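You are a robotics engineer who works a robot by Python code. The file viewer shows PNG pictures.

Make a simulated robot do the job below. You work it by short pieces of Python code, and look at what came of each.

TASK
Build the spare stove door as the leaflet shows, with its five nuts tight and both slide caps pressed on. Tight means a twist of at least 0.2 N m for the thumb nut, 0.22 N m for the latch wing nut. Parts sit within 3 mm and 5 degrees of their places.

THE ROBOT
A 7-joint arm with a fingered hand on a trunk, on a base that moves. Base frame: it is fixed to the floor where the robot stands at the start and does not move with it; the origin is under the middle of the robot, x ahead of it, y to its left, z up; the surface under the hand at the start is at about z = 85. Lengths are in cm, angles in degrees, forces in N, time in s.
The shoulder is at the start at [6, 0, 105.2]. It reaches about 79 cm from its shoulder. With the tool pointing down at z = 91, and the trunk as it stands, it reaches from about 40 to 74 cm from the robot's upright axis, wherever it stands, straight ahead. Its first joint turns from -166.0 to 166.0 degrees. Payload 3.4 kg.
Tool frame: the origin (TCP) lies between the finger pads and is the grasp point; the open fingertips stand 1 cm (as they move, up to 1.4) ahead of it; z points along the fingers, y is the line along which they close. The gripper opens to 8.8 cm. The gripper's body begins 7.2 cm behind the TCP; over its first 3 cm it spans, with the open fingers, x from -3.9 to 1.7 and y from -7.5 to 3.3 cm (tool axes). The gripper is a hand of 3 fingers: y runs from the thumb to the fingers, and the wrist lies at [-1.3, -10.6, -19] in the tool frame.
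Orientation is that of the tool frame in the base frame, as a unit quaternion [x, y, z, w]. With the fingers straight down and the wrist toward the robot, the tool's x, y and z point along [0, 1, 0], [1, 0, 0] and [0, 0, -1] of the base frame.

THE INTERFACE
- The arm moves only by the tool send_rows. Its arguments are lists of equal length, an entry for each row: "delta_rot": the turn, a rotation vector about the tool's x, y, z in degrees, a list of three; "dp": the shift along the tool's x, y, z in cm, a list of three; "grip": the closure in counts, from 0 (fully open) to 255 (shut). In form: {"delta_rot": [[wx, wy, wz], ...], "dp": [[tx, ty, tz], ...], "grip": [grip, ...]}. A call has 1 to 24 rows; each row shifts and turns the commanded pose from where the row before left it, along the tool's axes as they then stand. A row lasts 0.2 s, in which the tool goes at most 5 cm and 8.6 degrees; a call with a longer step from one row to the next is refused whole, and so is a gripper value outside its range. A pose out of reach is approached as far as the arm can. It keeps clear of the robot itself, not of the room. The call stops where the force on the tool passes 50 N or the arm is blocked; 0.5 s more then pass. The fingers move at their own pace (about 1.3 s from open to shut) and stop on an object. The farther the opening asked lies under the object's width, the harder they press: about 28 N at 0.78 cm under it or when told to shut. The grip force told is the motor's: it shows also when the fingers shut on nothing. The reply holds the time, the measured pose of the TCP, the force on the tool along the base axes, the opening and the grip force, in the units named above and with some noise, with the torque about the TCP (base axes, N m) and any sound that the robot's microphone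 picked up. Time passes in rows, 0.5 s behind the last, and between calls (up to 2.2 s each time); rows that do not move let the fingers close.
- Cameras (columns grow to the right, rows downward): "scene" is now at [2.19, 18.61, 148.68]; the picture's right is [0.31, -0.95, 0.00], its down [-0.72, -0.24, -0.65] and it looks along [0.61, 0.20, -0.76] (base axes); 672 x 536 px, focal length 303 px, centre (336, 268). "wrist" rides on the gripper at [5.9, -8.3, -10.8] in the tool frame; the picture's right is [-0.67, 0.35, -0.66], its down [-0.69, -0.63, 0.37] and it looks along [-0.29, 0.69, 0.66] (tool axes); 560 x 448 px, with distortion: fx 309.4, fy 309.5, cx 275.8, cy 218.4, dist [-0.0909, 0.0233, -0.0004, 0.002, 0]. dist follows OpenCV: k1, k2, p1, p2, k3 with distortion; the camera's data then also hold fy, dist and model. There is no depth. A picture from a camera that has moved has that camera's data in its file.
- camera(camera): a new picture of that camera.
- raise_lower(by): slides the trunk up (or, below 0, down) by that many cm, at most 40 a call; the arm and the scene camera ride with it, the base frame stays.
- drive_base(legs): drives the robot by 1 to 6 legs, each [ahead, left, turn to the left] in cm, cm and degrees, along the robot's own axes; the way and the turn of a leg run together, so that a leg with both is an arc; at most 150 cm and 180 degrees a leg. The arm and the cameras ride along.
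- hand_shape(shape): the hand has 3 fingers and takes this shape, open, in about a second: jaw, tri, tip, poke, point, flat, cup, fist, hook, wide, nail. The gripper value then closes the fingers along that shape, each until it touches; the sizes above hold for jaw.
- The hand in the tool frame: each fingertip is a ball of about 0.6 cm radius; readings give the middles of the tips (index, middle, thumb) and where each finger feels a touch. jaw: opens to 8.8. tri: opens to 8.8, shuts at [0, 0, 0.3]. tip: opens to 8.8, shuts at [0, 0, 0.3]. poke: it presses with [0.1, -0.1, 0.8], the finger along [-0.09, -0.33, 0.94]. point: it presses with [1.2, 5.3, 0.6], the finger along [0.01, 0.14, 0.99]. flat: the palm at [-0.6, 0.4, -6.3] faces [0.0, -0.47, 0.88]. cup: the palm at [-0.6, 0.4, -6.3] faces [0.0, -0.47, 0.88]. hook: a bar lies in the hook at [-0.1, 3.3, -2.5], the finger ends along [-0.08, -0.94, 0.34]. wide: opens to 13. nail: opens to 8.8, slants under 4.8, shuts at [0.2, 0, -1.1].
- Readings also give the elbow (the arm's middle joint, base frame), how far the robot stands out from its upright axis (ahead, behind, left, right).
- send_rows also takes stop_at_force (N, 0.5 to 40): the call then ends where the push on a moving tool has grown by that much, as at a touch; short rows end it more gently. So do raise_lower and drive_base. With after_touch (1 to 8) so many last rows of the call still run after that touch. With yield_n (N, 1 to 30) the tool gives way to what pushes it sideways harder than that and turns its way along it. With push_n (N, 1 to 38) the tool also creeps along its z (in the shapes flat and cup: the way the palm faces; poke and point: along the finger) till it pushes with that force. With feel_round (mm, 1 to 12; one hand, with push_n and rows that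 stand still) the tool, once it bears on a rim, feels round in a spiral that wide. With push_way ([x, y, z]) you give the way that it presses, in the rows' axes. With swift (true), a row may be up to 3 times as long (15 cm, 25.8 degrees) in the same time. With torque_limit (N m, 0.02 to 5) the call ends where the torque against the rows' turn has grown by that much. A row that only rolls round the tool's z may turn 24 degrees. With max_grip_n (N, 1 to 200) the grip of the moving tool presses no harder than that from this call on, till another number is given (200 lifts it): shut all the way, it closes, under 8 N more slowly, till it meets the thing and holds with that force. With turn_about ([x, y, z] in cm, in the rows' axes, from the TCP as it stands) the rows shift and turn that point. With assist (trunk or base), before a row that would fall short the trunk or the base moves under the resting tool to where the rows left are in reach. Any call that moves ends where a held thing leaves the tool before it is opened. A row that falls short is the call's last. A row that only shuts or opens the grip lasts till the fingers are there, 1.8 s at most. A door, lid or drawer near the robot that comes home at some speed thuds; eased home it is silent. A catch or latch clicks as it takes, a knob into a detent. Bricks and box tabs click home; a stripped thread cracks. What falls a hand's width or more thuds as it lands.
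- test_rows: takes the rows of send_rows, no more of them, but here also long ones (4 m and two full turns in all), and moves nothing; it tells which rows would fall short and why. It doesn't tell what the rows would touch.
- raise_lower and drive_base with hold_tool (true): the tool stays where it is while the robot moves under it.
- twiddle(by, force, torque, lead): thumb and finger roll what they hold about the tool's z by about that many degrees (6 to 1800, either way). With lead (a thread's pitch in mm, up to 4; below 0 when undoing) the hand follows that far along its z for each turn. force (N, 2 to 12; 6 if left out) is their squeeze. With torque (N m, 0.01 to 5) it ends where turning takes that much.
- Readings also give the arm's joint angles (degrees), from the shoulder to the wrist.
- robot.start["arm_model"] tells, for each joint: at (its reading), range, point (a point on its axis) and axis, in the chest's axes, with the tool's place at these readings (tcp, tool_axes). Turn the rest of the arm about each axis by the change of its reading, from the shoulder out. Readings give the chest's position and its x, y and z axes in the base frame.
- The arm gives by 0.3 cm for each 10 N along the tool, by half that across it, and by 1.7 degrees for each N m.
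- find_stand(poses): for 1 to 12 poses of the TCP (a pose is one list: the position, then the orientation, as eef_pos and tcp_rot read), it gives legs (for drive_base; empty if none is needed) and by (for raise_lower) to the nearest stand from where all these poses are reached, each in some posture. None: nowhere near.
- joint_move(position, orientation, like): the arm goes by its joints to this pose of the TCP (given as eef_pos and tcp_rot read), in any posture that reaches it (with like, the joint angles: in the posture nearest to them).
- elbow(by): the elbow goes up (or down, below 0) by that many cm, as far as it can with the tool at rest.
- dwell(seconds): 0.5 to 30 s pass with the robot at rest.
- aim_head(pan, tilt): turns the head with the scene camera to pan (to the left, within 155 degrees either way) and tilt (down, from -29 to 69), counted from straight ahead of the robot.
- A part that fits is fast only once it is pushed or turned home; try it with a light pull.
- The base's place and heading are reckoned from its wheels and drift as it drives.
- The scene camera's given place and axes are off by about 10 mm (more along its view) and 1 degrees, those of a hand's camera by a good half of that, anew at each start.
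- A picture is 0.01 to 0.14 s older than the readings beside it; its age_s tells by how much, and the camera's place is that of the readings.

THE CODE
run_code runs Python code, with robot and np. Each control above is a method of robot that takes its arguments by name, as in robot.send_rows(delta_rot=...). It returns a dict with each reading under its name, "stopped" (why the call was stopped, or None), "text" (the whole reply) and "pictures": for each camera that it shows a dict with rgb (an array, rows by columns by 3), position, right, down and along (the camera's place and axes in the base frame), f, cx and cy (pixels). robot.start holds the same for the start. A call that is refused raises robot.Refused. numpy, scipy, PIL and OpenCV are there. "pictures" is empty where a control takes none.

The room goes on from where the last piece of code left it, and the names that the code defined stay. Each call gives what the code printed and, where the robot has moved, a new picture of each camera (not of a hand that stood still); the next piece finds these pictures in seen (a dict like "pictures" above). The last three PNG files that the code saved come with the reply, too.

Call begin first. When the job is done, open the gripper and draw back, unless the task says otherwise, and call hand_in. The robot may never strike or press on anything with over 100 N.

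Request:
begin()

```text
The code runs in /workdir/runs/start0.
clock: 0.0
eef_pos: [45.65, 2.56, 121.38]
tcp_rot: [0.707, 0.707, 0.0, -0.001]
ft_force: [-0.2, 0.5, -0.3]
torque: [0.01, -0.01, -0.01]
finger_gap: 8.76
finger_force: 0.1
shape: jaw
fingertips: [[0.49, 4.86, 0.19], [-0.95, 4.95, 0.31], [-0.03, -4.96, 0.05]]
joint angles: [-6.1, -9.4, -3.1, 89.1, -2.5, 63.4, 3.2]
elbow: [5.1, -0.61, 131.19]
trunk travel left (down, up): [-52.5, 6.5]
robot x, y, heading: [0.16, 0.13, 0.3]
stands out: [52.0, 24.5, 25.8, 23.6]
chest position: [0.02, 0.1, 105.19]
chest axes: [[1.0, 0.0, 0.0005], [0.0, 1.0, -0.0006], [-0.0005, 0.0006, 1.0]]
head pan, tilt: [18.3, 49.7]
at 0 s; pictures: scene, wrist
```

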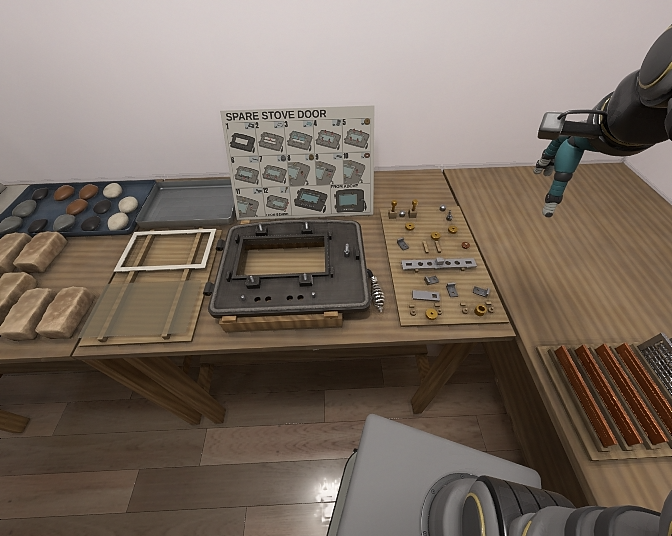

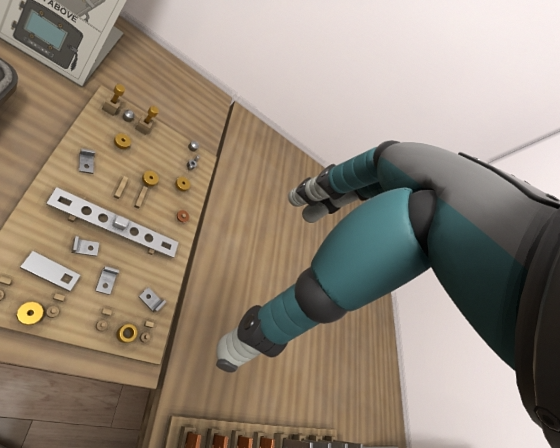

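```python
import numpy as np, cv2, os, time
from PIL import Image
print(robot.start.keys())
for k,v in robot.start.items():
    if k not in('pictures','text'): print(k,v)
for c,p in robot.start['pictures'].items():
    print(c,{k:(v if k!='rgb' else v.shape) for k,v in p.items()})
print(os.listdir('.'))
im=robot.start['pictures']['scene']['rgb']
def crop(im,x0,y0,x1,y1,s,name):
    c=cv2.resize(im[y0:y1,x0:x1],None,fx=s,fy=s,interpolation=cv2.INTER_CUBIC)
    Image.fromarray(c).save(name)
crop(im,210,95,390,230,6,'a.png')
crop(im,70,190,520,350,3,'b.png')
```

```text
dict_keys(['stopped', 'text', 'clock', 'eef_pos', 'tcp_rot', 'ft_force', 'torque', 'finger_gap', 'finger_force', 'shape', 'fingertips', 'joint angles', 'elbow', 'trunk travel left (down, up)', 'robot x, y, heading', 'stands out', 'chest position', 'chest axes', 'head pan, tilt', 'pictures', 'arm_model'])
stopped None
clock 0.0
eef_pos [45.65, 2.56, 121.38]
tcp_rot [0.707, 0.707, 0.0, -0.001]
ft_force [-0.2, 0.5, -0.3]
torque [0.01, -0.01, -0.01]
finger_gap 8.76
finger_force 0.1
shape jaw
fingertips [[0.49, 4.86, 0.19], [-0.95, 4.95, 0.31], [-0.03, -4.96, 0.05]]
joint angles [-6.1, -9.4, -3.1, 89.1, -2.5, 63.4, 3.2]
elbow [5.1, -0.61, 131.19]
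trunk travel left (down, up) [-52.5, 6.5]
robot x, y, heading [0.16, 0.13, 0.3]
stands out [52.0, 24.5, 25.8, 23.6]
chest position [0.02, 0.1, 105.19]
chest axes [[1.0, 0.0, 0.0005], [0.0, 1.0, -0.0006], [-0.0005, 0.0006, 1.0]]
head pan, tilt [18.3, 49.7]
arm_model {'at': [-6.09, -9.41, -3.14, 89.08, -2.47, 63.37, 3.19], 'range': [[-164.0, 164.0], [-84.0, 118.0], [-147.0, 147.0], [2.0, 147.0], [-164.0, 164.0], [-115.0, 115.0], [-172.0, 172.0]], 'point': [[6.05, -0.05, -15.32], [6.06, -0.06, 0.03], [4.79, -0.2, 7.74], [5.21, -0.36, 26.28], [14.37, 0.07, 31.42], [35.13, 1.12, 35.2], [39.34, 1.13, 29.61]], 'axis': [[-0.0005, 0.0006, -1.0], [-0.1061, 0.9943, 0.0006], [-0.1621, -0.0179, 0.9866], [-0.0522, 0.9986, 0.0096], [0.9827, 0.0496, 0.1787], [-0.0445, 0.9985, -0.0328], [0.6014, 0.0005, -0.799]], 'slides': [False, False, False, False, False, False, False], 'tcp': [45.71, 2.4, 16.21], 'tool_axes': [[-0.0001, 1.0, 0.0006], [1.0, 0.0001, -0.0006], [-0.0006, 0.0006, -1.0]]}
scene {'position': array([  2.19,  18.61, 148.68]), 'right': array([ 3.133e-01, -9.496e-01,  7.000e-04]), 'down': array([-0.7238, -0.2393, -0.6472]), 'along': array([ 0.6148,  0.2023, -0.7623]), 'f': 303.2, 'cx': 336.0, 'cy': 268.0, 'age_s': 0.046, 'rgb': (536, 672, 3)}
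wrist {'position': array([ 37.22,   8.39, 132.2 ]), 'right': array([ 0.3495, -0.6698,  0.6551]), 'down': array([-0.6285, -0.6862, -0.3663]), 'along': array([ 0.6949, -0.2838, -0.6608]), 'f': 309.4, 'cx': 275.8, 'cy': 218.4, 'fy': 309.5, 'dist': array([-0.0909,  0.0233, -0.0004,  0.002 ,  0.    ]), 'model': 'radial', 'age_s': 0.019, 'rgb': (448, 560, 3)}
['now.json', '.link', '.new', '.mark', '.shown', 'printed.txt', 'pics']
at 0 s; pictures: a.png, b.png
```

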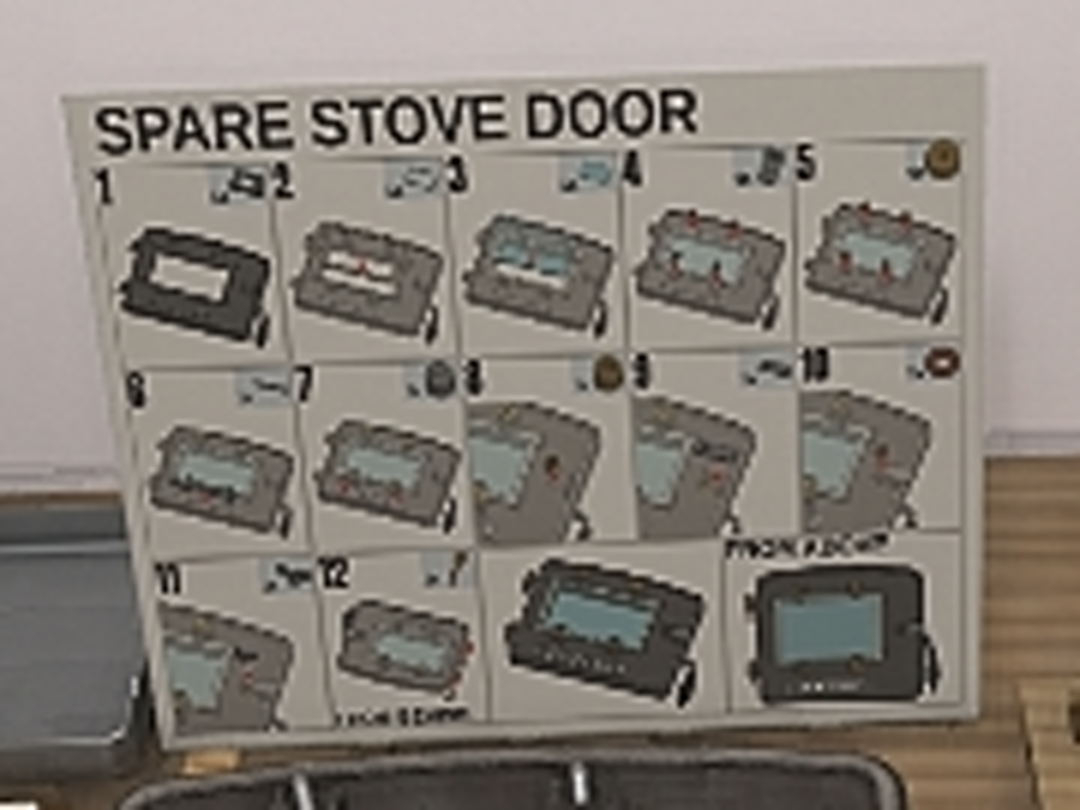

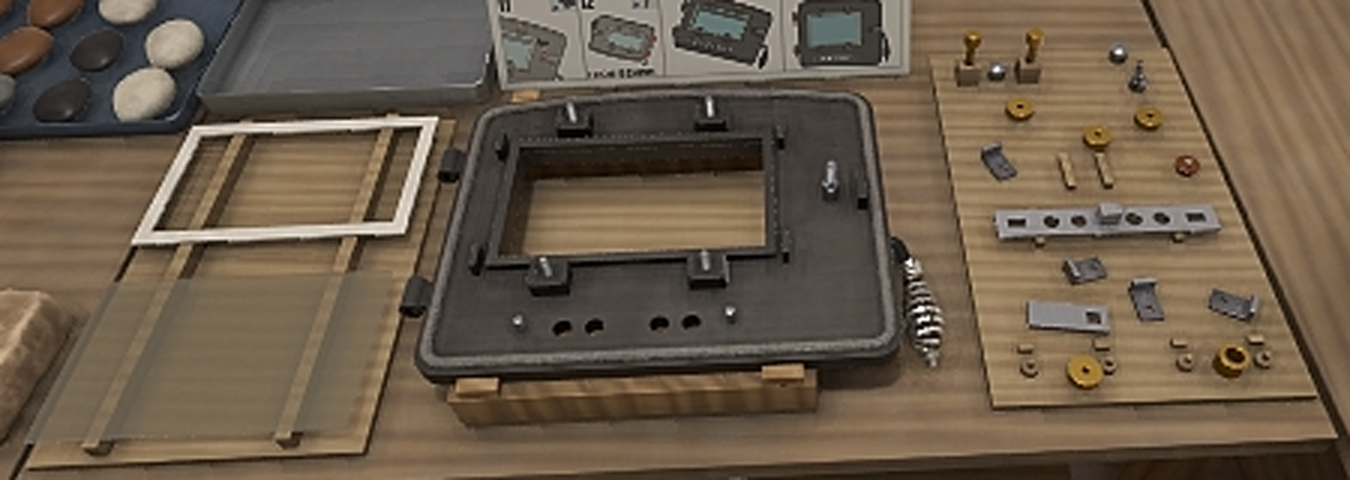

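```python
lib = r'''
import numpy as np, cv2, os, time, pickle
from PIL import Image
from scipy.spatial.transform import Rotation as Rot
np.set_printoptions(precision=3, suppress=True, linewidth=160)
def crop(im,x0,y0,x1,y1,s,name,grid=None):
    if isinstance(im,dict): im=im['rgb']
    x0=max(0,int(x0));y0=max(0,int(y0));x1=min(im.shape[1],int(x1));y1=min(im.shape[0],int(y1))
    c=cv2.resize(im[y0:y1,x0:x1],None,fx=s,fy=s,interpolation=cv2.INTER_CUBIC)
    if grid:
        c=c.copy()
        for x in range((x0//grid+1)*grid,x1,grid):
            X=int((x-x0+0.5)*s); cv2.line(c,(X,0),(X,8),(255,255,0),1); cv2.putText(c,str(x),(X-12,20),0,0.4,(255,255,0),1)
        for y in range((y0//grid+1)*grid,y1,grid):
            Y=int((y-y0+0.5)*s); cv2.line(c,(0,Y),(8,Y),(255,255,0),1); cv2.putText(c,str(y),(10,Y+4),0,0.4,(255,255,0),1)
    if name: Image.fromarray(c).save(name)
    return c
def Kof(p):
    return np.array([[p['f'],0,p['cx']],[0,p.get('fy',p['f']),p['cy']],[0,0,1.]]), np.array(p.get('dist',np.zeros(5)),float)
def Rof(p):
    M=np.stack([p['right'],p['down'],p['along']],1)
    U,S,V=np.linalg.svd(M); return U@V
def ray(p,u,v):
    K,d=Kof(p)
    n=cv2.undistortPointsIter(np.array([[[u,v]]],float),K,d,None,None,(3,50,1e-9))[0,0]
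    r=Rof(p)@np.array([n[0],n[1],1.]); return np.array(p['position'],float), r/np.linalg.norm(r)
def bp(p,u,v,z):
    o,r=ray(p,u,v); return o+r*(z-o[2])/r[2]
def proj(p,X):
    X=np.atleast_2d(np.array(X,float)); K,d=Kof(p)
    c=(X-p['position'])@Rof(p)
    x=c[:,0]/c[:,2]; y=c[:,1]/c[:,2]; r2=x*x+y*y
    k=1+d[0]*r2+d[1]*r2*r2+d[4]*r2**3
    xd=x*k+2*d[2]*x*y+d[3]*(r2+2*x*x); yd=y*k+d[2]*(r2+2*y*y)+2*d[3]*x*y
    return np.squeeze(np.stack([K[0,0]*xd+K[0,2],K[1,1]*yd+K[1,2]],1))
def tri(obs):
    A=np.zeros((3,3));b=np.zeros(3)
    for p,u,v in obs:
        o,r=ray(p,u,v);M=np.eye(3)-np.outer(r,r);A+=M;b+=M@o
    X=np.linalg.solve(A,b)
    return X,[np.round(proj(p,X)-[u,v],1) for p,u,v in obs]
'''
open('lib.py','w').write(lib); exec(lib)
S0=robot.start['pictures']['scene'];W0=robot.start['pictures']['wrist']
for n,(u,v,z) in dict(leafBL=(237,219,86),leafBR=(373,214,86),doorFL=(210,315,91),doorFR=(369,308,91),doorBL=(229,226,91),doorBR=(358,221,91),trayFL=(401,325,86),trayFR=(508,322,86),trayBL=(381,210,86),trayBR=(457,205,86),glassFL=(80,336,87),glassFR=(190,336,87),gaskBL=(134,232,87),gaskBR=(216,229,87),tableF=(300,349,85),tableFR=(515,336,85),tableBR=(444,170,85)).items():
    print(n,bp(S0,u,v,z))
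print(open('now.json').read()[:1500]); print(os.listdir('pics'))
```

```text
leafBL [62.155 71.105 86.   ]
leafBR [77.947 31.109 86.   ]
doorFL [27.081 56.03  91.   ]
doorFR [39.849 23.194 91.   ]
doorBL [54.004 67.517 91.   ]
doorBR [67.519 33.465 91.   ]
trayFL [40.904 15.328 86.   ]
trayFR [49.61  -8.475 86.   ]
trayBL [80.711 29.127 86.   ]
trayBR [91.105  5.928 86.   ]
glassFL [14.954 83.168 87.   ]
glassFR [22.681 59.778 87.   ]
gaskBL [46.429 96.246 87.   ]
gaskBR [55.203 73.896 87.   ]
tableF [28.35  35.707 85.   ]
tableFR [ 46.942 -10.316  85.   ]
tableBR [112.802  11.856  85.   ]
{"scene": "pics/001_scene", "wrist": "pics/001_wrist"}
['001_scene.png', '000_scene.png', '000_wrist.json', '000_scene.json', '001_wrist.json', '001_wrist.png', '000_wrist.png', '001_scene.json']
at 0 s; pictures: none, as the robot has not moved
```

```python
ims=[]
for pan,tilt in [(-50,55),(80,55),(20,69),(150,55)]:
    r=robot.aim_head(pan=pan,tilt=tilt)
    p=robot.camera(camera='scene')['pictures']['scene']; ims.append(p)
print(r['text'])
Image.fromarray(np.vstack([np.hstack([ims[0]['rgb'],ims[1]['rgb']]),np.hstack([ims[2]['rgb'],ims[3]['rgb']])])).save('a.png')
r=robot.aim_head(pan=30,tilt=45)
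```

```text
clock: 8.5
eef_pos: [45.61, 2.53, 121.36]
tcp_rot: [0.707, 0.707, 0.0, 0.001]
ft_force: [-0.7, -0.6, 0.6]
torque: [0.02, 0.02, -0.01]
finger_gap: 8.76
finger_force: 0.0
shape: jaw
fingertips: [[0.49, 4.86, 0.19], [-0.95, 4.95, 0.31], [-0.03, -4.96, 0.05]]
joint angles: [-6.1, -9.5, -3.2, 89.2, -2.5, 63.3, 3.2]
elbow: [5.1, -0.61, 131.19]
trunk travel left (down, up): [-52.5, 6.5]
robot x, y, heading: [0.16, 0.13, 0.3]
stands out: [51.9, 24.5, 26.8, 23.7]
chest position: [0.02, 0.1, 105.19]
chest axes: [[1.0, 0.0, 0.0006], [0.0, 1.0, -0.0006], [-0.0006, 0.0006, 1.0]]
head pan, tilt: [150.0, 54.9]
at 11 s; pictures: scene, wrist, a.png
```

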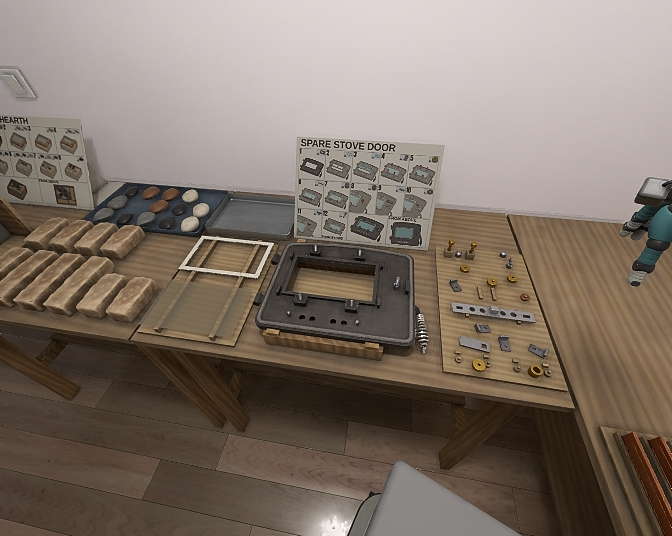

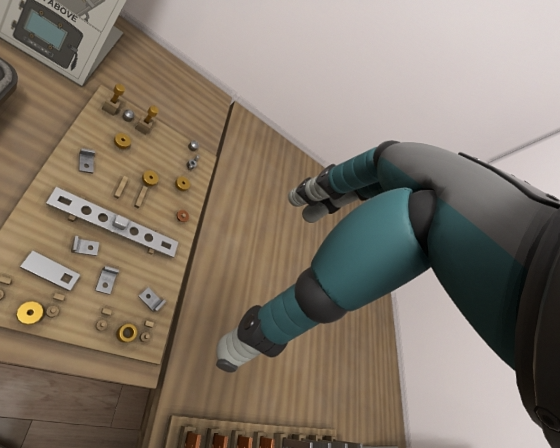

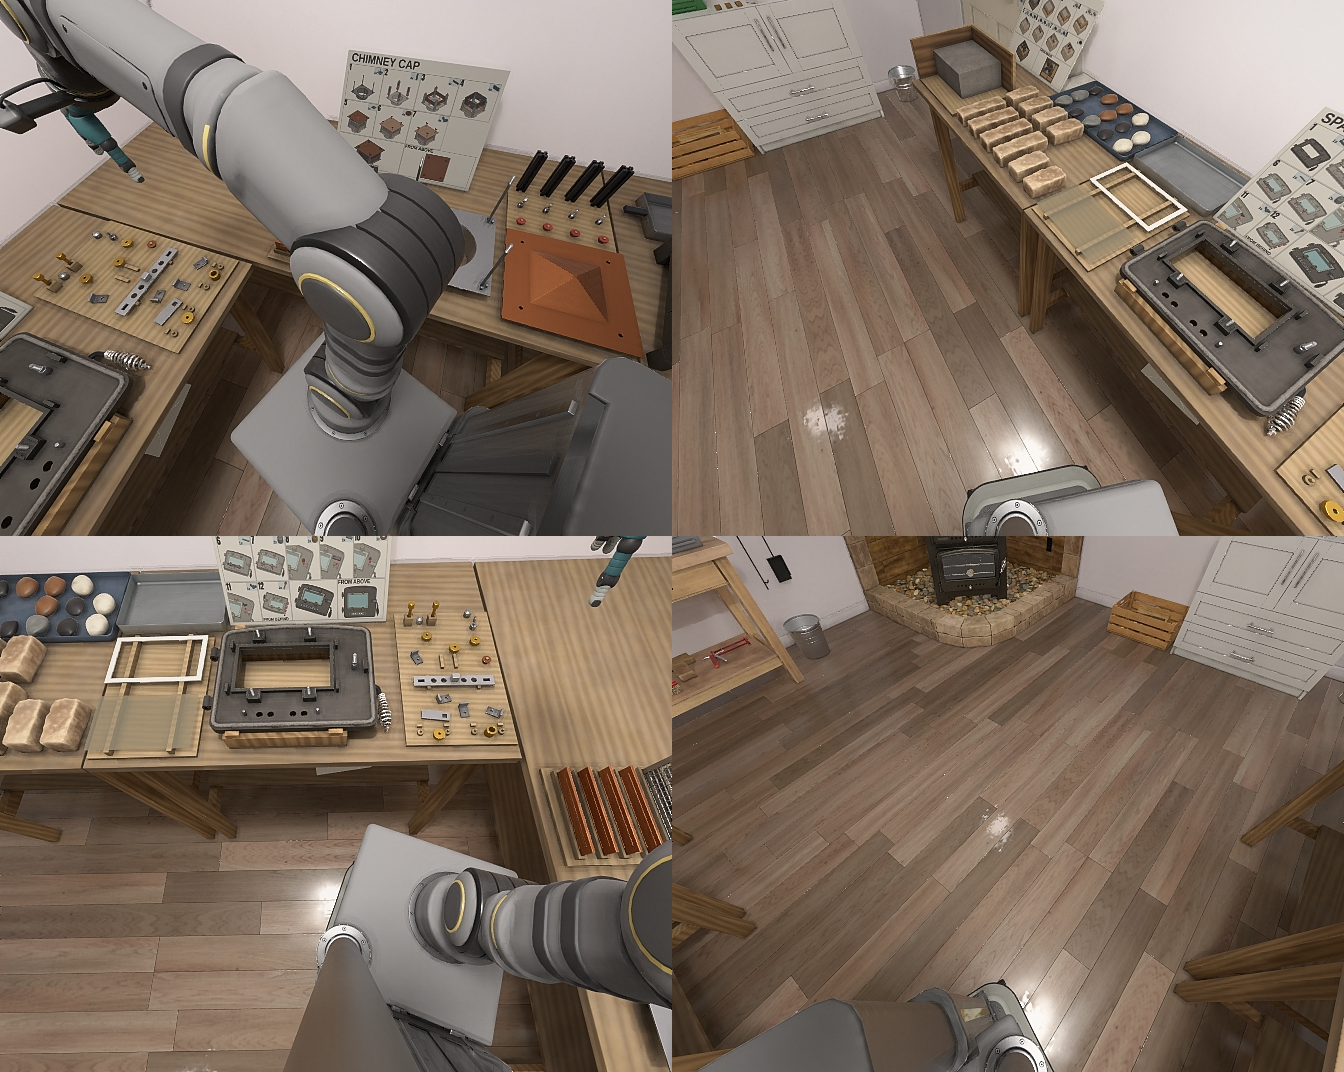

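```python
r=robot.drive_base(legs=[[-4,14,0],[0,0,21]])
print(r['text'])
r=robot.aim_head(pan=-5,tilt=45)
p=robot.camera(camera='scene')['pictures']['scene']
print({k:v for k,v in p.items() if k!='rgb'})
```

```text
clock: 13.3
eef_pos: [37.43, 33.13, 121.42]
tcp_rot: [0.564, 0.826, 0.0, 0.001]
ft_force: [-0.2, 0.1, -0.3]
torque: [0.03, 0.01, 0.04]
finger_gap: 8.77
finger_force: 0.0
shape: jaw
fingertips: [[0.49, 4.86, 0.19], [-0.95, 4.95, 0.31], [-0.03, -4.96, 0.05]]
joint angles: [-6.1, -9.4, -3.1, 89.1, -2.6, 63.3, 3.2]
elbow: [0.78, 15.81, 131.31]
trunk travel left (down, up): [-52.5, 6.5]
robot x, y, heading: [-4.1, 14.21, 21.3]
stands out: [52.0, 26.5, 27.6, 26.6]
chest position: [-4.1, 14.19, 105.17]
chest axes: [[0.931, 0.3651, 0.0006], [-0.3651, 0.931, -0.0006], [-0.0008, 0.0003, 1.0]]
head pan, tilt: [30.1, 45.0]
{'position': array([ -6.63,  29.28, 149.42]), 'right': array([ 0.284, -0.959,  0.001]), 'down': array([-0.677, -0.201, -0.708]), 'along': array([ 0.679,  0.201, -0.706]), 'f': 303.2, 'cx': 336.0, 'cy': 268.0, 'age_s': 0.02}
at 15 s; pictures: scene, wrist
```

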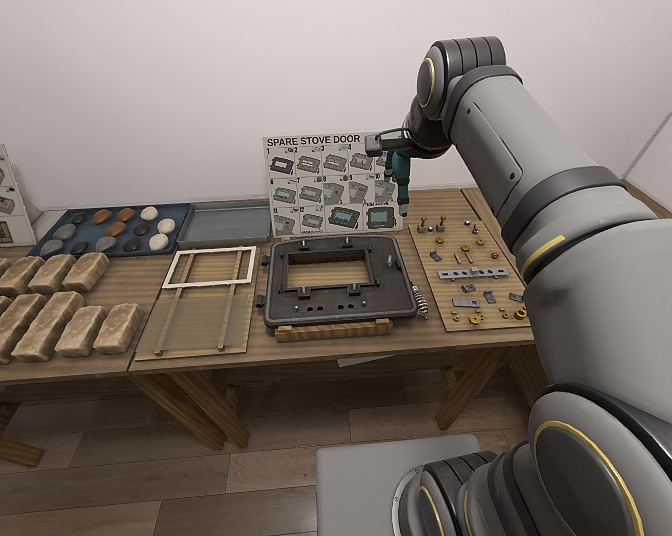

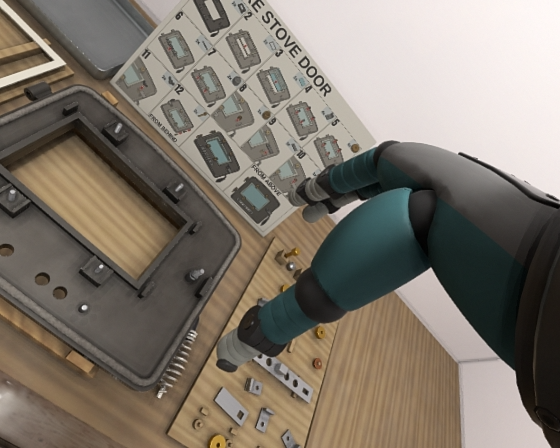

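```python
lib2 = r'''
TH=22.0
RT=Rot.from_euler('z',TH,degrees=True).as_matrix()   # table axes in base
def toT(x): return RT.T@np.array(x,float)
def toB(x): return RT@np.array(x,float)
def picT(p):
    q=dict(p)
    for k in('position','right','down','along'): q[k]=toT(p[k])
    return q
class St: pass
G=St(); G.grip=0; G.log=[]
def upd(r):
    G.r=r; G.p=toT(r['eef_pos']); G.R=RT.T@Rot.from_quat(r['tcp_rot']).as_matrix()
    G.f=toT(r['ft_force']); G.tq=toT(r['torque']); G.q=np.array(r['joint angles']); G.gap=r['finger_gap']
    return r
def yawtilt(R):
    return np.degrees(np.arctan2(R[1,1],R[0,1])), np.degrees(np.arccos(np.clip(-R[2,2],-1,1)))
def st(tag=''):
    r=G.r; y,t=yawtilt(G.R)
    print(tag,'p',G.p.round(2),'yaw %.1f tilt %.1f'%(y,t),'F',G.f.round(1),'T',G.tq.round(2),'gap',r['finger_gap'],'gf',r['finger_force'],'stop:',r['stopped'],extra(r))
_std=('clock','eef_pos','tcp_rot','ft_force','torque:','finger_gap','finger_force','shape','fingertips','joint angles','elbow','trunk travel','robot x','stands out','chest ','head pan')
def extra(r):
    return ' | '.join(l for l in r['text'].split('\n') if l and not l.startswith(_std))
RD=np.array([[0,1,0],[1,0,0],[0,0,-1.]])
def Rz(a): return Rot.from_euler('z',a,degrees=True).as_matrix()
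def Rx(a): return Rot.from_euler('x',a,degrees=True).as_matrix()
def Ry(a): return Rot.from_euler('y',a,degrees=True).as_matrix()
def down(yaw=0): return Rz(yaw)@RD
def mkrows(p0,R0,wps,step=3.0,rstep=7.0):
    dr=[];dp=[]
    for p1,R1 in wps:
        p1=np.array(p1,float)
        rv=Rot.from_matrix(R0.T@R1).as_rotvec(); a=np.degrees(np.linalg.norm(rv))
        n=int(max(1,np.ceil(np.linalg.norm(p1-p0)/step-1e-6),np.ceil(a/rstep-1e-6)))
        Rk=R0
        for i in range(n):
            dp.append((Rk.T@(p1-p0)/n).tolist()); dr.append(np.degrees(rv/n).tolist())
            Rk=Rk@Rot.from_rotvec(rv/n).as_matrix()
        p0=p1;R0=R1
    return dr,dp
def send(dr,dp,grip=None,**kw):
    if grip is None: grip=G.grip
    g=list(grip) if hasattr(grip,'__len__') else [grip]*len(dr)
    g=[int(round(x)) for x in g]
    for i in range(0,len(dr),24):
        r=upd(robot.send_rows(delta_rot=dr[i:i+24],dp=dp[i:i+24],grip=g[i:i+24],**kw)); G.grip=g[i:i+24][-1]
        if r['stopped']: break
    return r
def go(p=None,R=None,step=3.0,rstep=7.0,grip=None,still=0,**kw):
    p=G.p if p is None else np.array(p,float); R=G.R if R is None else R
    dr,dp=mkrows(G.p,G.R,[(p,R)],step,rstep)
    dr+=[[0,0,0]]*still; dp+=[[0,0,0]]*still
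    return send(dr,dp,grip,**kw)
def rel(d,step=3.0,grip=None,still=0,**kw):
    return go(G.p+np.array(d,float),G.R,step,grip=grip,still=still,**kw)
def hold(n=1,grip=None,**kw): return send([[0,0,0]]*n,[[0,0,0]]*n,grip,**kw)
def test(wps):
    dr,dp=mkrows(G.p,G.R,wps,1000,1000)
    return robot.test_rows(delta_rot=dr,dp=dp,grip=[G.grip]*len(dr))['text']
G.pics=[]
def cam(c='wrist'):
    r=robot.camera(camera=c); p=picT(r['pictures'][c]); p['tp']=G.p.copy(); p['tR']=G.R.copy(); p['cam']=c; p['q']=G.q.copy(); p['base']=G.r['robot x, y, heading']; p['tips']=G.r['fingertips']; p['id']=len(G.pics)
    G.pics.append(p); return p
def pose7(p,R): return list(toB(p))+list(Rot.from_matrix(RT@R).as_quat())
AM=robot.start['arm_model']
def fk(q,r=None):
    r=r or G.r
    C=np.array(r['chest axes']).T; c0=np.array(r['chest position'])
    R=np.eye(3);t=np.zeros(3);pts=[];axs=[]
    for i in range(7):
        a=np.array(AM['axis'][i]);a=a/np.linalg.norm(a);P=np.array(AM['point'][i])
        pts.append(R@P+t);axs.append(R@a)
        Ri=Rot.from_rotvec(a*np.radians(q[i]-AM['at'][i])).as_matrix()
        t=R@(P-Ri@P)+t;R=R@Ri
    p=R@np.array(AM['tcp'])+t;Rt=R@np.array(AM['tool_axes']).T
    f=lambda x:RT.T@(C@x+c0)
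    return f(p),RT.T@C@Rt,np.array([f(x) for x in pts]),np.array([RT.T@C@a for a in axs])
def ik(p,R,q0=None,r=None,it=200):
    q=np.array(G.q if q0 is None else q0,float);lim=np.array(AM['range'])
    for k in range(it):
        pp,RR,pts,axs=fk(q,r)
        e=np.r_[p-pp,20*Rot.from_matrix(R@RR.T).as_rotvec()]
        if np.linalg.norm(e)<0.02:break
        J=np.vstack([np.cross(axs,pp-pts).T,20*axs.T])
        dq=np.degrees(J.T@np.linalg.solve(J@J.T+4*np.eye(6),e)); dq*=min(1,10/np.abs(dq).max())
        q=np.clip(q+dq,lim[:,0],lim[:,1])
    return q,np.linalg.norm(e)
def rectify(p,o,ex,ey,w,h,s):
    # image of plane o+a*ex+b*ey, a in 0..w (columns), b in 0..h (rows); s px per cm
    A,B=np.meshgrid((np.arange(int(w*s))+.5)/s,(np.arange(int(h*s))+.5)/s)
    X=np.array(o)+A[...,None]*np.array(ex)+B[...,None]*np.array(ey)
    uv=proj(p,X.reshape(-1,3)).reshape(A.shape+(2,)).astype(np.float32)
    c=(X-p['position'])@Rof(p); bad=(c[...,2]<0.5)|((c[...,0]**2+c[...,1]**2)>2.6*c[...,2]**2); uv[bad]=-100
    return cv2.remap(p['rgb'],uv[...,0],uv[...,1],cv2.INTER_CUBIC)
def top(p,cu,cv_,z,hw,s=None,name=None,hh=None,tick=1,marks=()):
    # view from above: u up, v to the left
    hh=hh or hw; s=s or 400/hw
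    im=rectify(p,[cu+hh,cv_+hw,z],[0,-1,0],[-1,0,0],2*hw,2*hh,s).copy()
    if tick:
        for v in np.arange(np.ceil((cv_-hw)/tick)*tick,cv_+hw,tick):
            X=int((cv_+hw-v)*s);cv2.line(im,(X,0),(X,8),(255,255,0),1);cv2.putText(im,'%g'%round(v,2),(X-10,20),0,0.4,(255,255,0),1)
        for u in np.arange(np.ceil((cu-hh)/tick)*tick,cu+hh,tick):
            Y=int((cu+hh-u)*s);cv2.line(im,(0,Y),(8,Y),(255,255,0),1);cv2.putText(im,'%g'%round(u,2),(10,Y+4),0,0.4,(255,255,0),1)
    for m in marks:
        c=(int((cv_+hw-m[1])*s*16),int((cu+hh-m[0])*s*16))
        if len(m)>2: cv2.circle(im,c,int(m[2]*s*16),(0,255,0),1,cv2.LINE_AA,4)
        cv2.drawMarker(im,(c[0]//16,c[1]//16),(255,0,255),cv2.MARKER_CROSS,9,1)
    if name: Image.fromarray(im).save(name)
    return im
def save(im,name='a.png'): Image.fromarray(im).save(name)
'''
open('lib2.py','w').write(lib2); exec(lib2)
upd(r); st()
print(fk(G.q)[:3])
S1=cam('scene'); W1=cam('wrist'); S0=picT(robot.start['pictures']['scene']); W0=picT(robot.start['pictures']['wrist'])
print(tri([(S0,221,111),(S1,263,138)]))
print(tri([(S0,237,219),(S1,272,236),(W1,111,81)]))
print(tri([(S0,373,214),(S1,403,229),(W1,265,236),(W0,81,85)]))
print(tri([(S0,374,106),(W1,377,144)]))
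top(S0,62,22,86,55,12,'a.png',hh=28,tick=5);
```

```text
p [ 47.12  16.69 121.42] yaw -0.7 tilt 0.1 F [-1.5 -0.8  0.7] T [-0.01  0.   -0.03] gap 8.77 gf 0.1 stop: None 
(array([ 47.268,  16.652, 121.393]), array([[ 0.01 ,  1.   ,  0.001],
       [ 1.   , -0.01 , -0.   ],
       [-0.001,  0.001, -1.   ]]), array([[  7.581,  14.568,  89.853],
       [  7.582,  14.566, 105.203],
       [  6.308,  14.443, 112.913],
       [  6.72 ,  14.292, 131.453],
       [ 15.883,  14.639, 136.593],
       [ 36.652,  15.495, 140.372],
       [ 40.869,  15.458, 134.787]]))
(array([ 99.259,  42.739, 112.436]), [array([0., 0.]), array([-0., -0.])])
(array([77.382, 41.261, 91.583]), [array([-3.5,  0.6]), array([2.3, 1.1]), array([ 3.6, -0.7])])
(array([79.456,  1.497, 88.864]), [array([-3.1,  2.4]), array([-2. ,  3.1]), array([8.6, 3.9]), array([ 1.6, -5.6])])
(array([107.585,  -2.163, 108.133]), [array([0.5, 4.1]), array([ 3.6, -3.8])])
at 15 s; pictures: a.png
```

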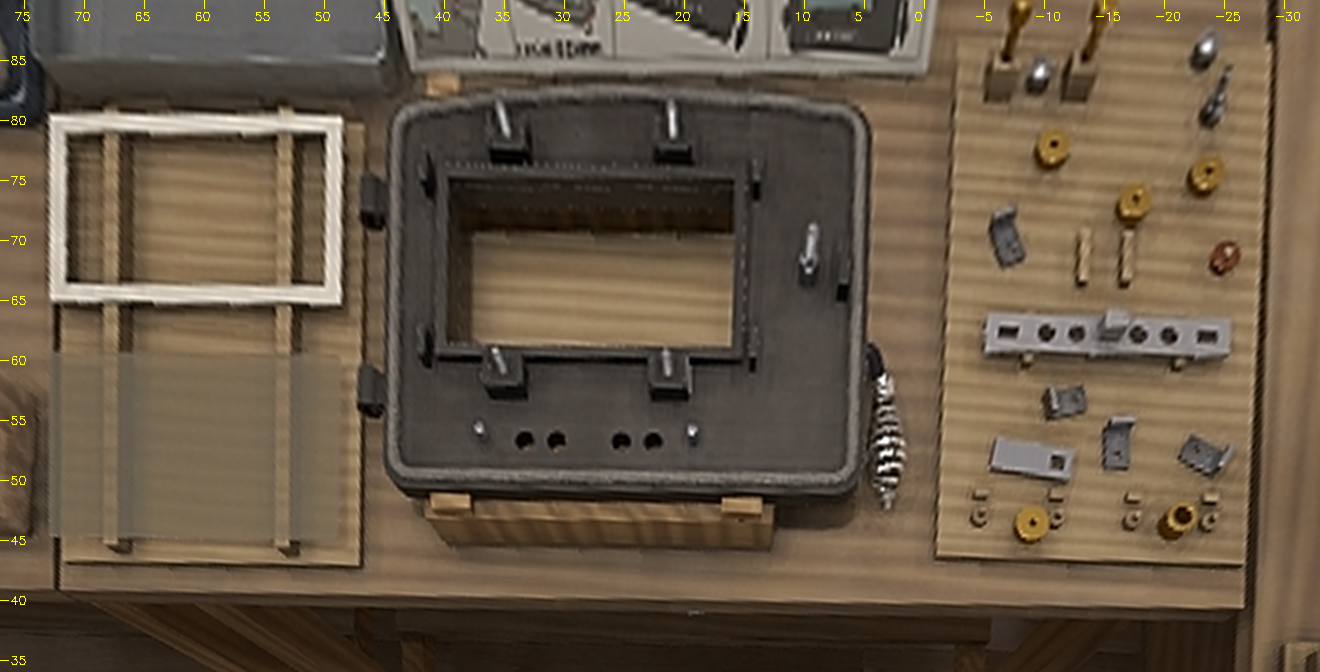

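```python
lib3=r'''
CP=np.array([5.9,-8.3,-10.8])
CR=np.array([[-0.67,0.35,-0.66],[-0.69,-0.63,0.37],[-0.29,0.69,0.66]]).T
def camR(az,el,roll=0):
    # tool orientation so that the wrist camera looks along azimuth az, el degrees down
    a=RD@CR[:,2]; a0=np.degrees(np.arctan2(a[1],a[0])); e0=np.degrees(np.arcsin(-a[2]))
    R=Rz(az)@Ry(el-e0)@Rz(-a0)@RD
    d=R@CR[:,2]
    return Rot.from_rotvec(d*np.radians(roll)).as_matrix()@R
def campose(target,dist,az,el,roll=0):
    R=camR(az,el,roll); c=np.array(target,float)-dist*(R@CR[:,2]); return c-R@CP,R
'''
open('lib3.py','w').write(lib3); exec(lib3)
CP=W1['tR'].T@(W1['position']-W1['tp']); CR=W1['tR'].T@Rof(W1); print(CP,CR.T)
p,R=campose([90,24,99],33,0,28)
print(p,R,ik(p,R)); print(test([(p,R)]))
```

```text
[  5.774  -8.268 -10.759] [[-0.67   0.349 -0.655]
 [-0.686 -0.629  0.366]
 [-0.284  0.695  0.661]]
[ 72.919  21.787 106.296] [[-0.368  0.901  0.231]
 [ 0.926  0.379  0.   ]
 [-0.087  0.214 -0.973]] (array([ -1.323,  44.485,   3.184,  49.616,  15.269,  38.563, -29.799]), np.float64(0.006241838623586351))
every row is in reach
fingertips at the last pose, as now bent (base frame): [[62.7, 51.2, 107.1], [63.7, 50.3, 107.1], [56.2, 44.0, 105.1]]
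at 15 s; pictures: scene, wrist
```

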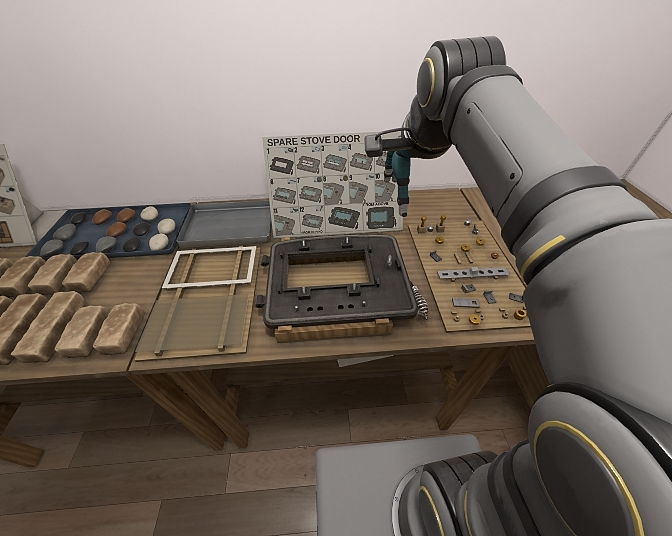

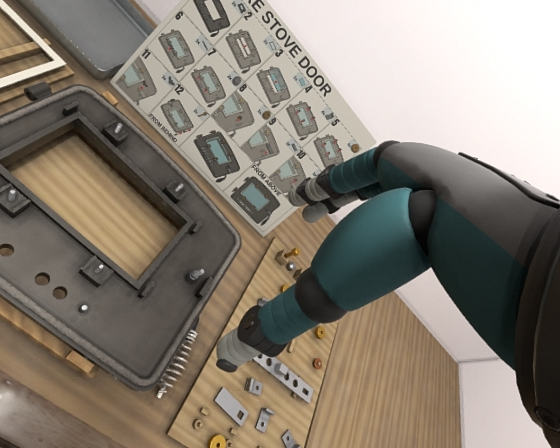

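```python
upd(robot.hand_shape(shape='fist')); st()
go(p,R); st()
L1=cam()
p,R=campose([90,14,99],33,0,28); go(p,R); st(); L2=cam()
save(np.hstack([crop(L1,0,0,560,448,1.5,None,50),crop(L2,0,0,560,448,1.5,None,50)]))
```

```text
p [ 47.12  16.68 121.42] yaw -0.7 tilt 0.1 F [-0.2 -0.1  0.3] T [-0.   -0.03  0.  ] gap 0.01 gf 0.1 stop: None 
 p [ 72.99  21.66 106.41] yaw 22.7 tilt 13.3 F [ 0.3 -0.3 -0.4] T [ 0.    0.03 -0.05] gap 8.03 gf 0.1 stop: None joints allow a turn about the tool's z of: [60.0, -20.0]
 p [ 73.11  11.76 106.36] yaw 22.7 tilt 13.3 F [ 0.1  0.3 -0.4] T [-0.02 -0.02  0.  ] gap 8.03 gf 0.2 stop: None joints allow a turn about the tool's z of: [70.0, -10.0]
at 21 s; pictures: scene, wrist, a.png
```

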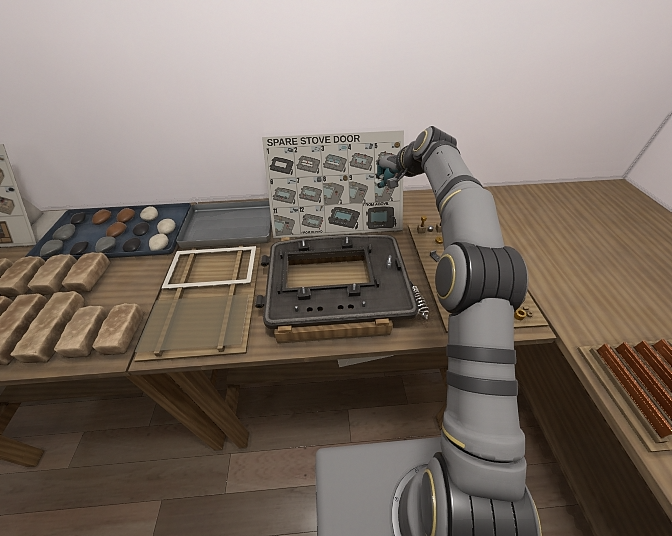

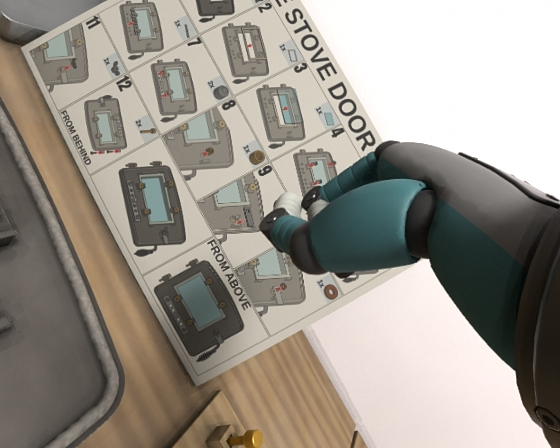

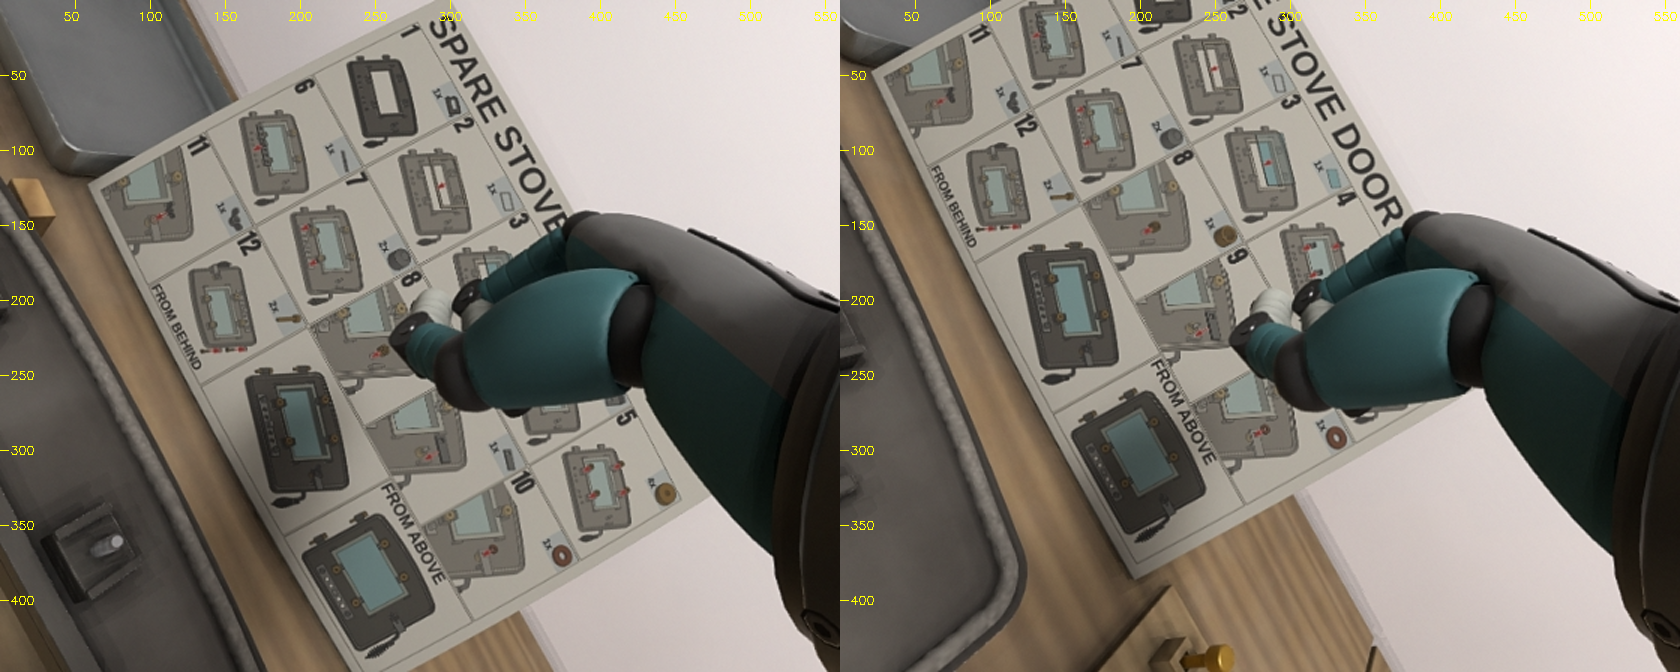

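```python
def match(A,B,ratio=0.7,maskA=None):
    s=cv2.SIFT_create(contrastThreshold=0.02)
    ga=cv2.cvtColor(A['rgb'],cv2.COLOR_RGB2GRAY);gb=cv2.cvtColor(B['rgb'],cv2.COLOR_RGB2GRAY)
    ka,da=s.detectAndCompute(ga,maskA);kb,db=s.detectAndCompute(gb,None)
    m=[a for a,b in cv2.BFMatcher().knnMatch(da,db,k=2) if a.distance<ratio*b.distance]
    return np.array([ka[a.queryIdx].pt for a in m]),np.array([kb[a.trainIdx].pt for a in m])
a,b=match(L1,L2)
P=[]
for x,y in zip(a,b):
    if np.linalg.norm(x-y)<10: continue
    X,e=tri([(L1,*x),(L2,*y)])
    if np.abs(e).max()<2.5 and X[0]>80: P.append(X)
P=np.array(P);print(len(P),P.min(0),P.max(0))
for i in range(3):
    c=np.linalg.lstsq(np.c_[np.ones(len(P)),P[:,1]-20,P[:,2]-100],P[:,0],rcond=None)[0]
    e=P[:,0]-np.c_[np.ones(len(P)),P[:,1]-20,P[:,2]-100]@c; P=P[np.abs(e)<2.5*e.std()]
print(c,e.std())
LN=np.array([1,-c[1],-c[2]]);LN/=np.linalg.norm(LN);LO=np.array([c[0],20,100])
Lx=np.array([-c[1],-1,0]);Lx/=np.linalg.norm(Lx);Ly=np.cross(LN,Lx);print(LN,Lx,Ly)
o=LO-25*Lx-17*Ly
save(rectify(L1,o,Lx,Ly,48,36,30))
```

```text
278 [ 82.063 -58.474 -25.383] [252.254 101.741 110.924]
[83.387  0.498 -0.309] 9.0740940950251
[ 0.863 -0.43   0.267] [-0.446 -0.895  0.   ] [ 0.239 -0.119 -0.964]
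at 21 s; pictures: a.png
```

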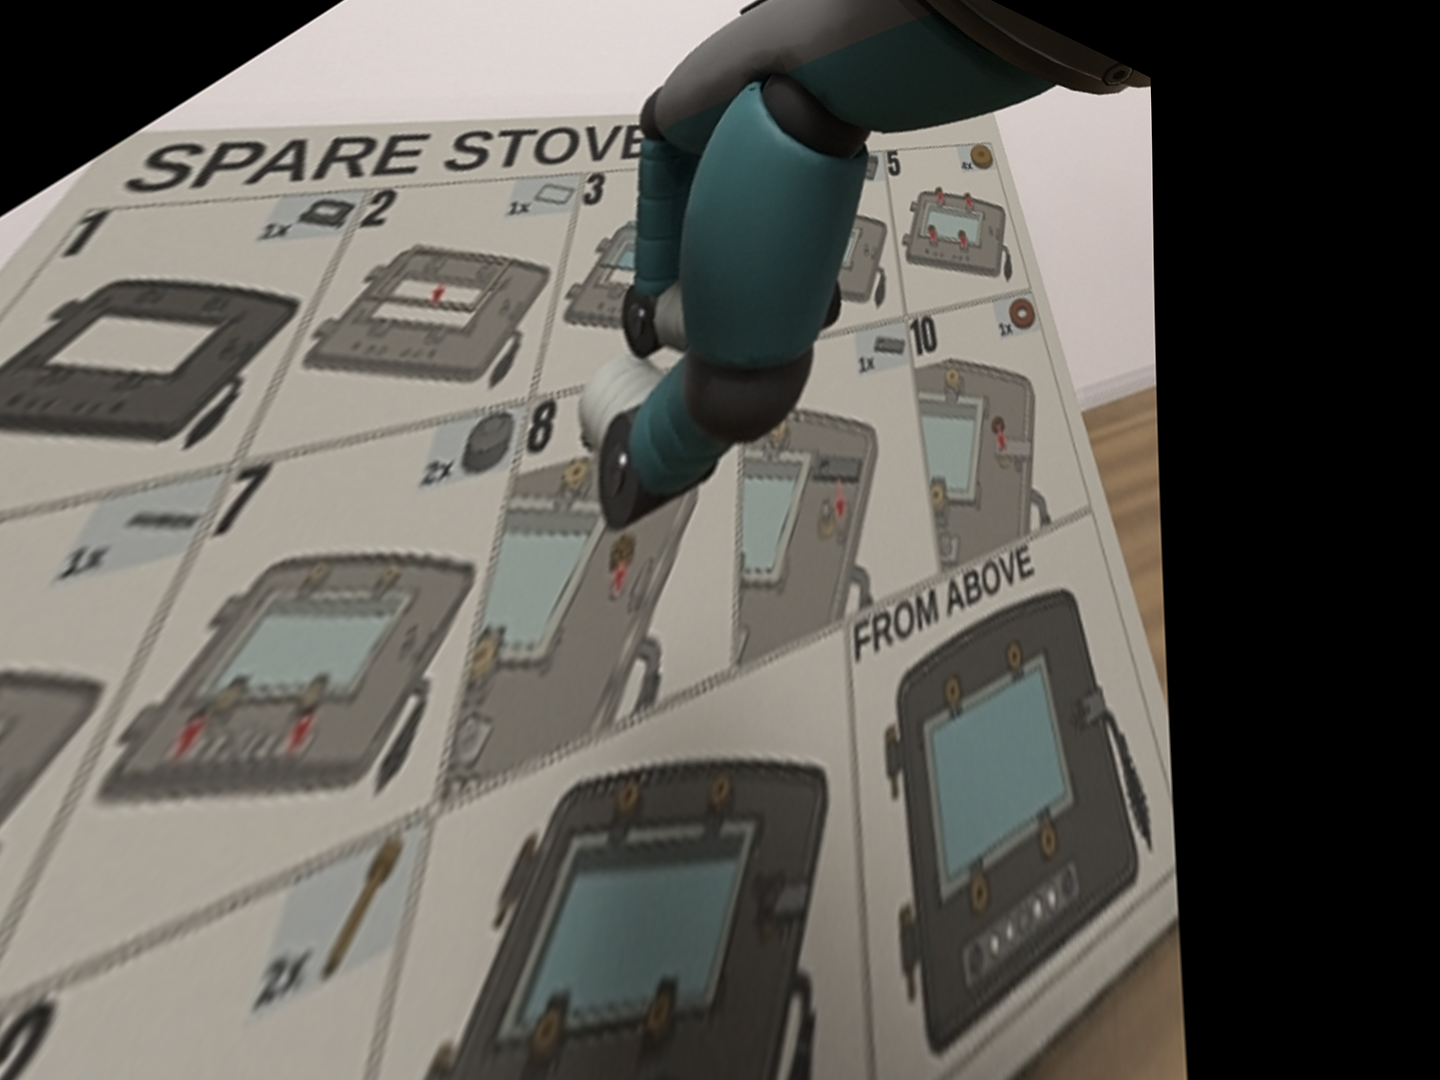

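```python
P=P[(P[:,0]<105)&(P[:,2]>84)]
best=None
rng=np.random.default_rng(0)
A=np.c_[np.ones(len(P)),P[:,1]-20,P[:,2]-100]
for i in range(500):
    j=rng.choice(len(P),3,replace=False)
    try:c=np.linalg.solve(A[j],P[j,0])
    except: continue
    m=np.abs(A@c-P[:,0])<0.3
    if best is None or m.sum()>best.sum():best=m
c=np.linalg.lstsq(A[best],P[best,0],rcond=None)[0];print(best.sum(),len(P),c)
LN=np.array([1,-c[1],-c[2]]);LN/=np.linalg.norm(LN);LO=np.array([c[0],20,100])
Lx=np.array([-c[1],-1,0]);Lx/=np.linalg.norm(Lx);Ly=np.cross(LN,Lx);print(LN,Lx,Ly)
Lo=LO-25*Lx-17*Ly
save(rectify(L1,Lo,Lx,Ly,48,36,30))
```

```text
255 261 [89.779  0.004  0.582]
[ 0.864 -0.003 -0.503] [-0.004 -1.     0.   ] [-0.503  0.002 -0.864]
at 21 s; pictures: a.png
```

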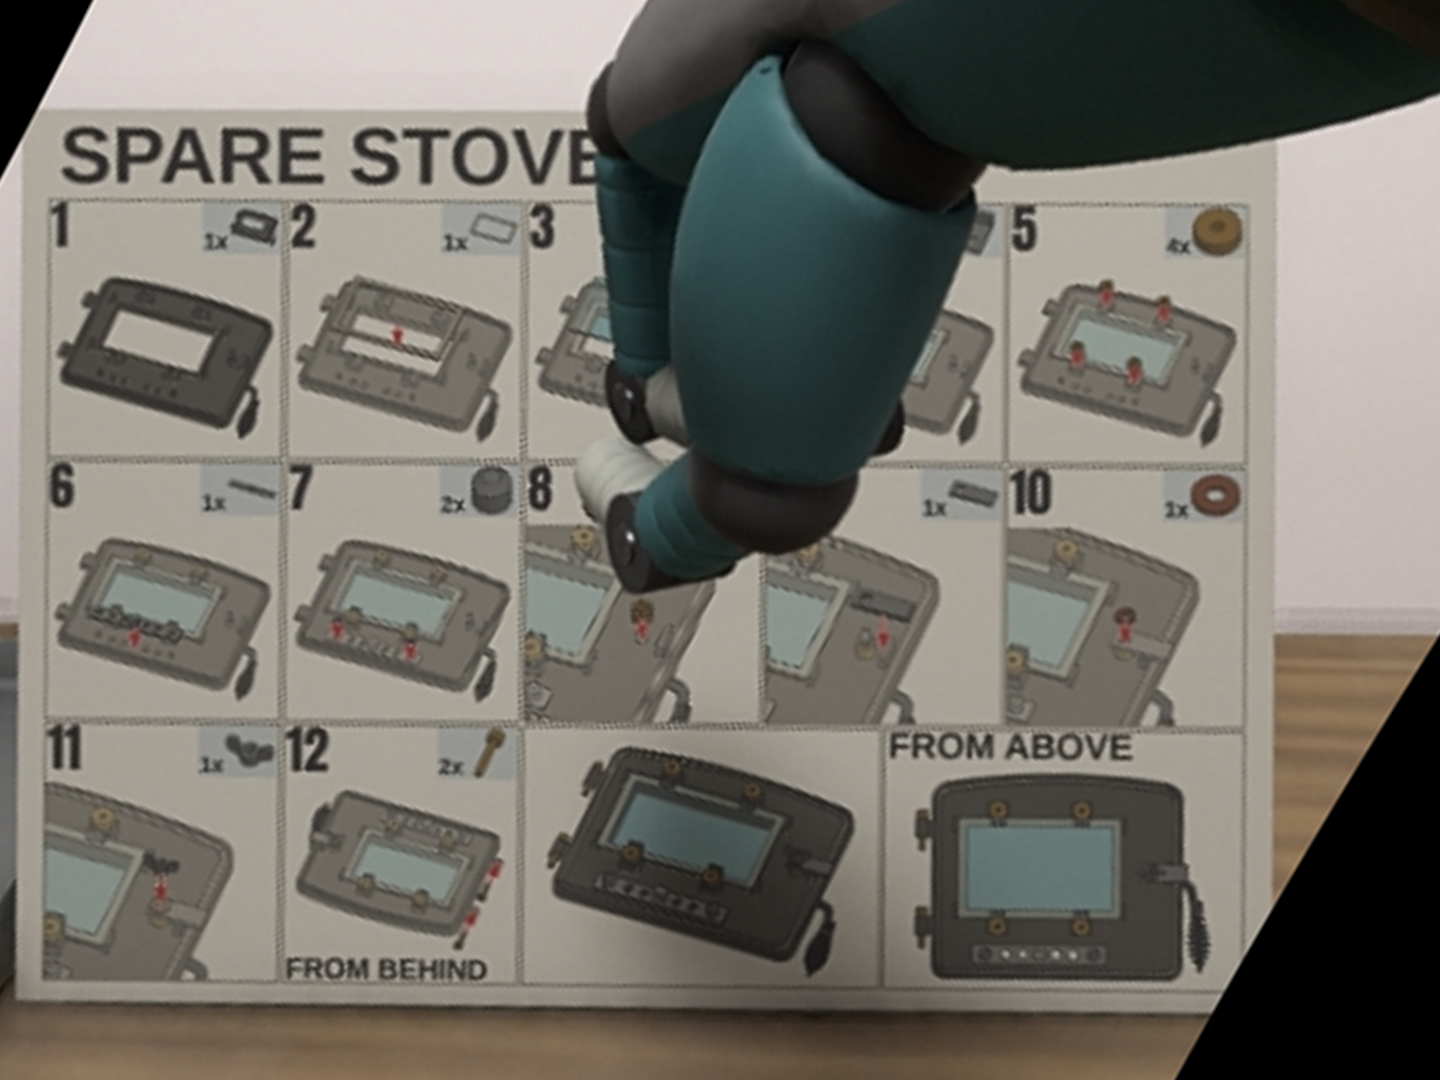

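```python
upd(robot.drive_base(legs=[[7,0,0]],hold_tool=True)); st(); print(G.r['robot x, y, heading'],G.r['stands out'])
def Lpt(px,py): return Lo+px/30*Lx+py/30*Ly
# aim so that the wanted spot lies left of the hand in the picture
Ls={}
def leafview(px,py,dist=21):
    R=camR(0,30); T=Lpt(px,py)
    d=R@CR@np.array([(165-276)/309,(190-218)/309,1.]); c=T-dist*d
    return c-R@CP,R
for key in [(1100,330),(1100,600),(1050,850),(850,600),(650,600),(750,330)]:
    p,R=leafview(*key); print(key,p,(LO-p)@LN,ik(p,R)[1])
```

```text
p [ 73.24  11.86 106.39] yaw 22.8 tilt 13.5 F [0.7 0.6 0. ] T [-0.   -0.03 -0.02] gap 8.03 gf 0.0 stop: None 
[2.64, 16.78, 21.4] [67.0, 26.0, 27.7, 26.6]
(1100, 330) [ 89.155   0.765 111.971] 6.494187463437725 7.758707875860311
(1100, 600) [ 84.63    0.783 104.191] 6.4941874634377115 3.2006806443356983
(1050, 850) [80.447  2.465 96.988] 6.494187463437722 0.0149690706933351
(850, 600) [ 84.662   9.116 104.191] 6.494187463437724 1.8112929046405515
(650, 600) [ 84.688  15.782 104.191] 6.494187463437725 1.2069907806752664
(750, 330) [ 89.2    12.432 111.971] 6.494187463437726 6.214079858491083
at 23 s; pictures: scene, wrist
```

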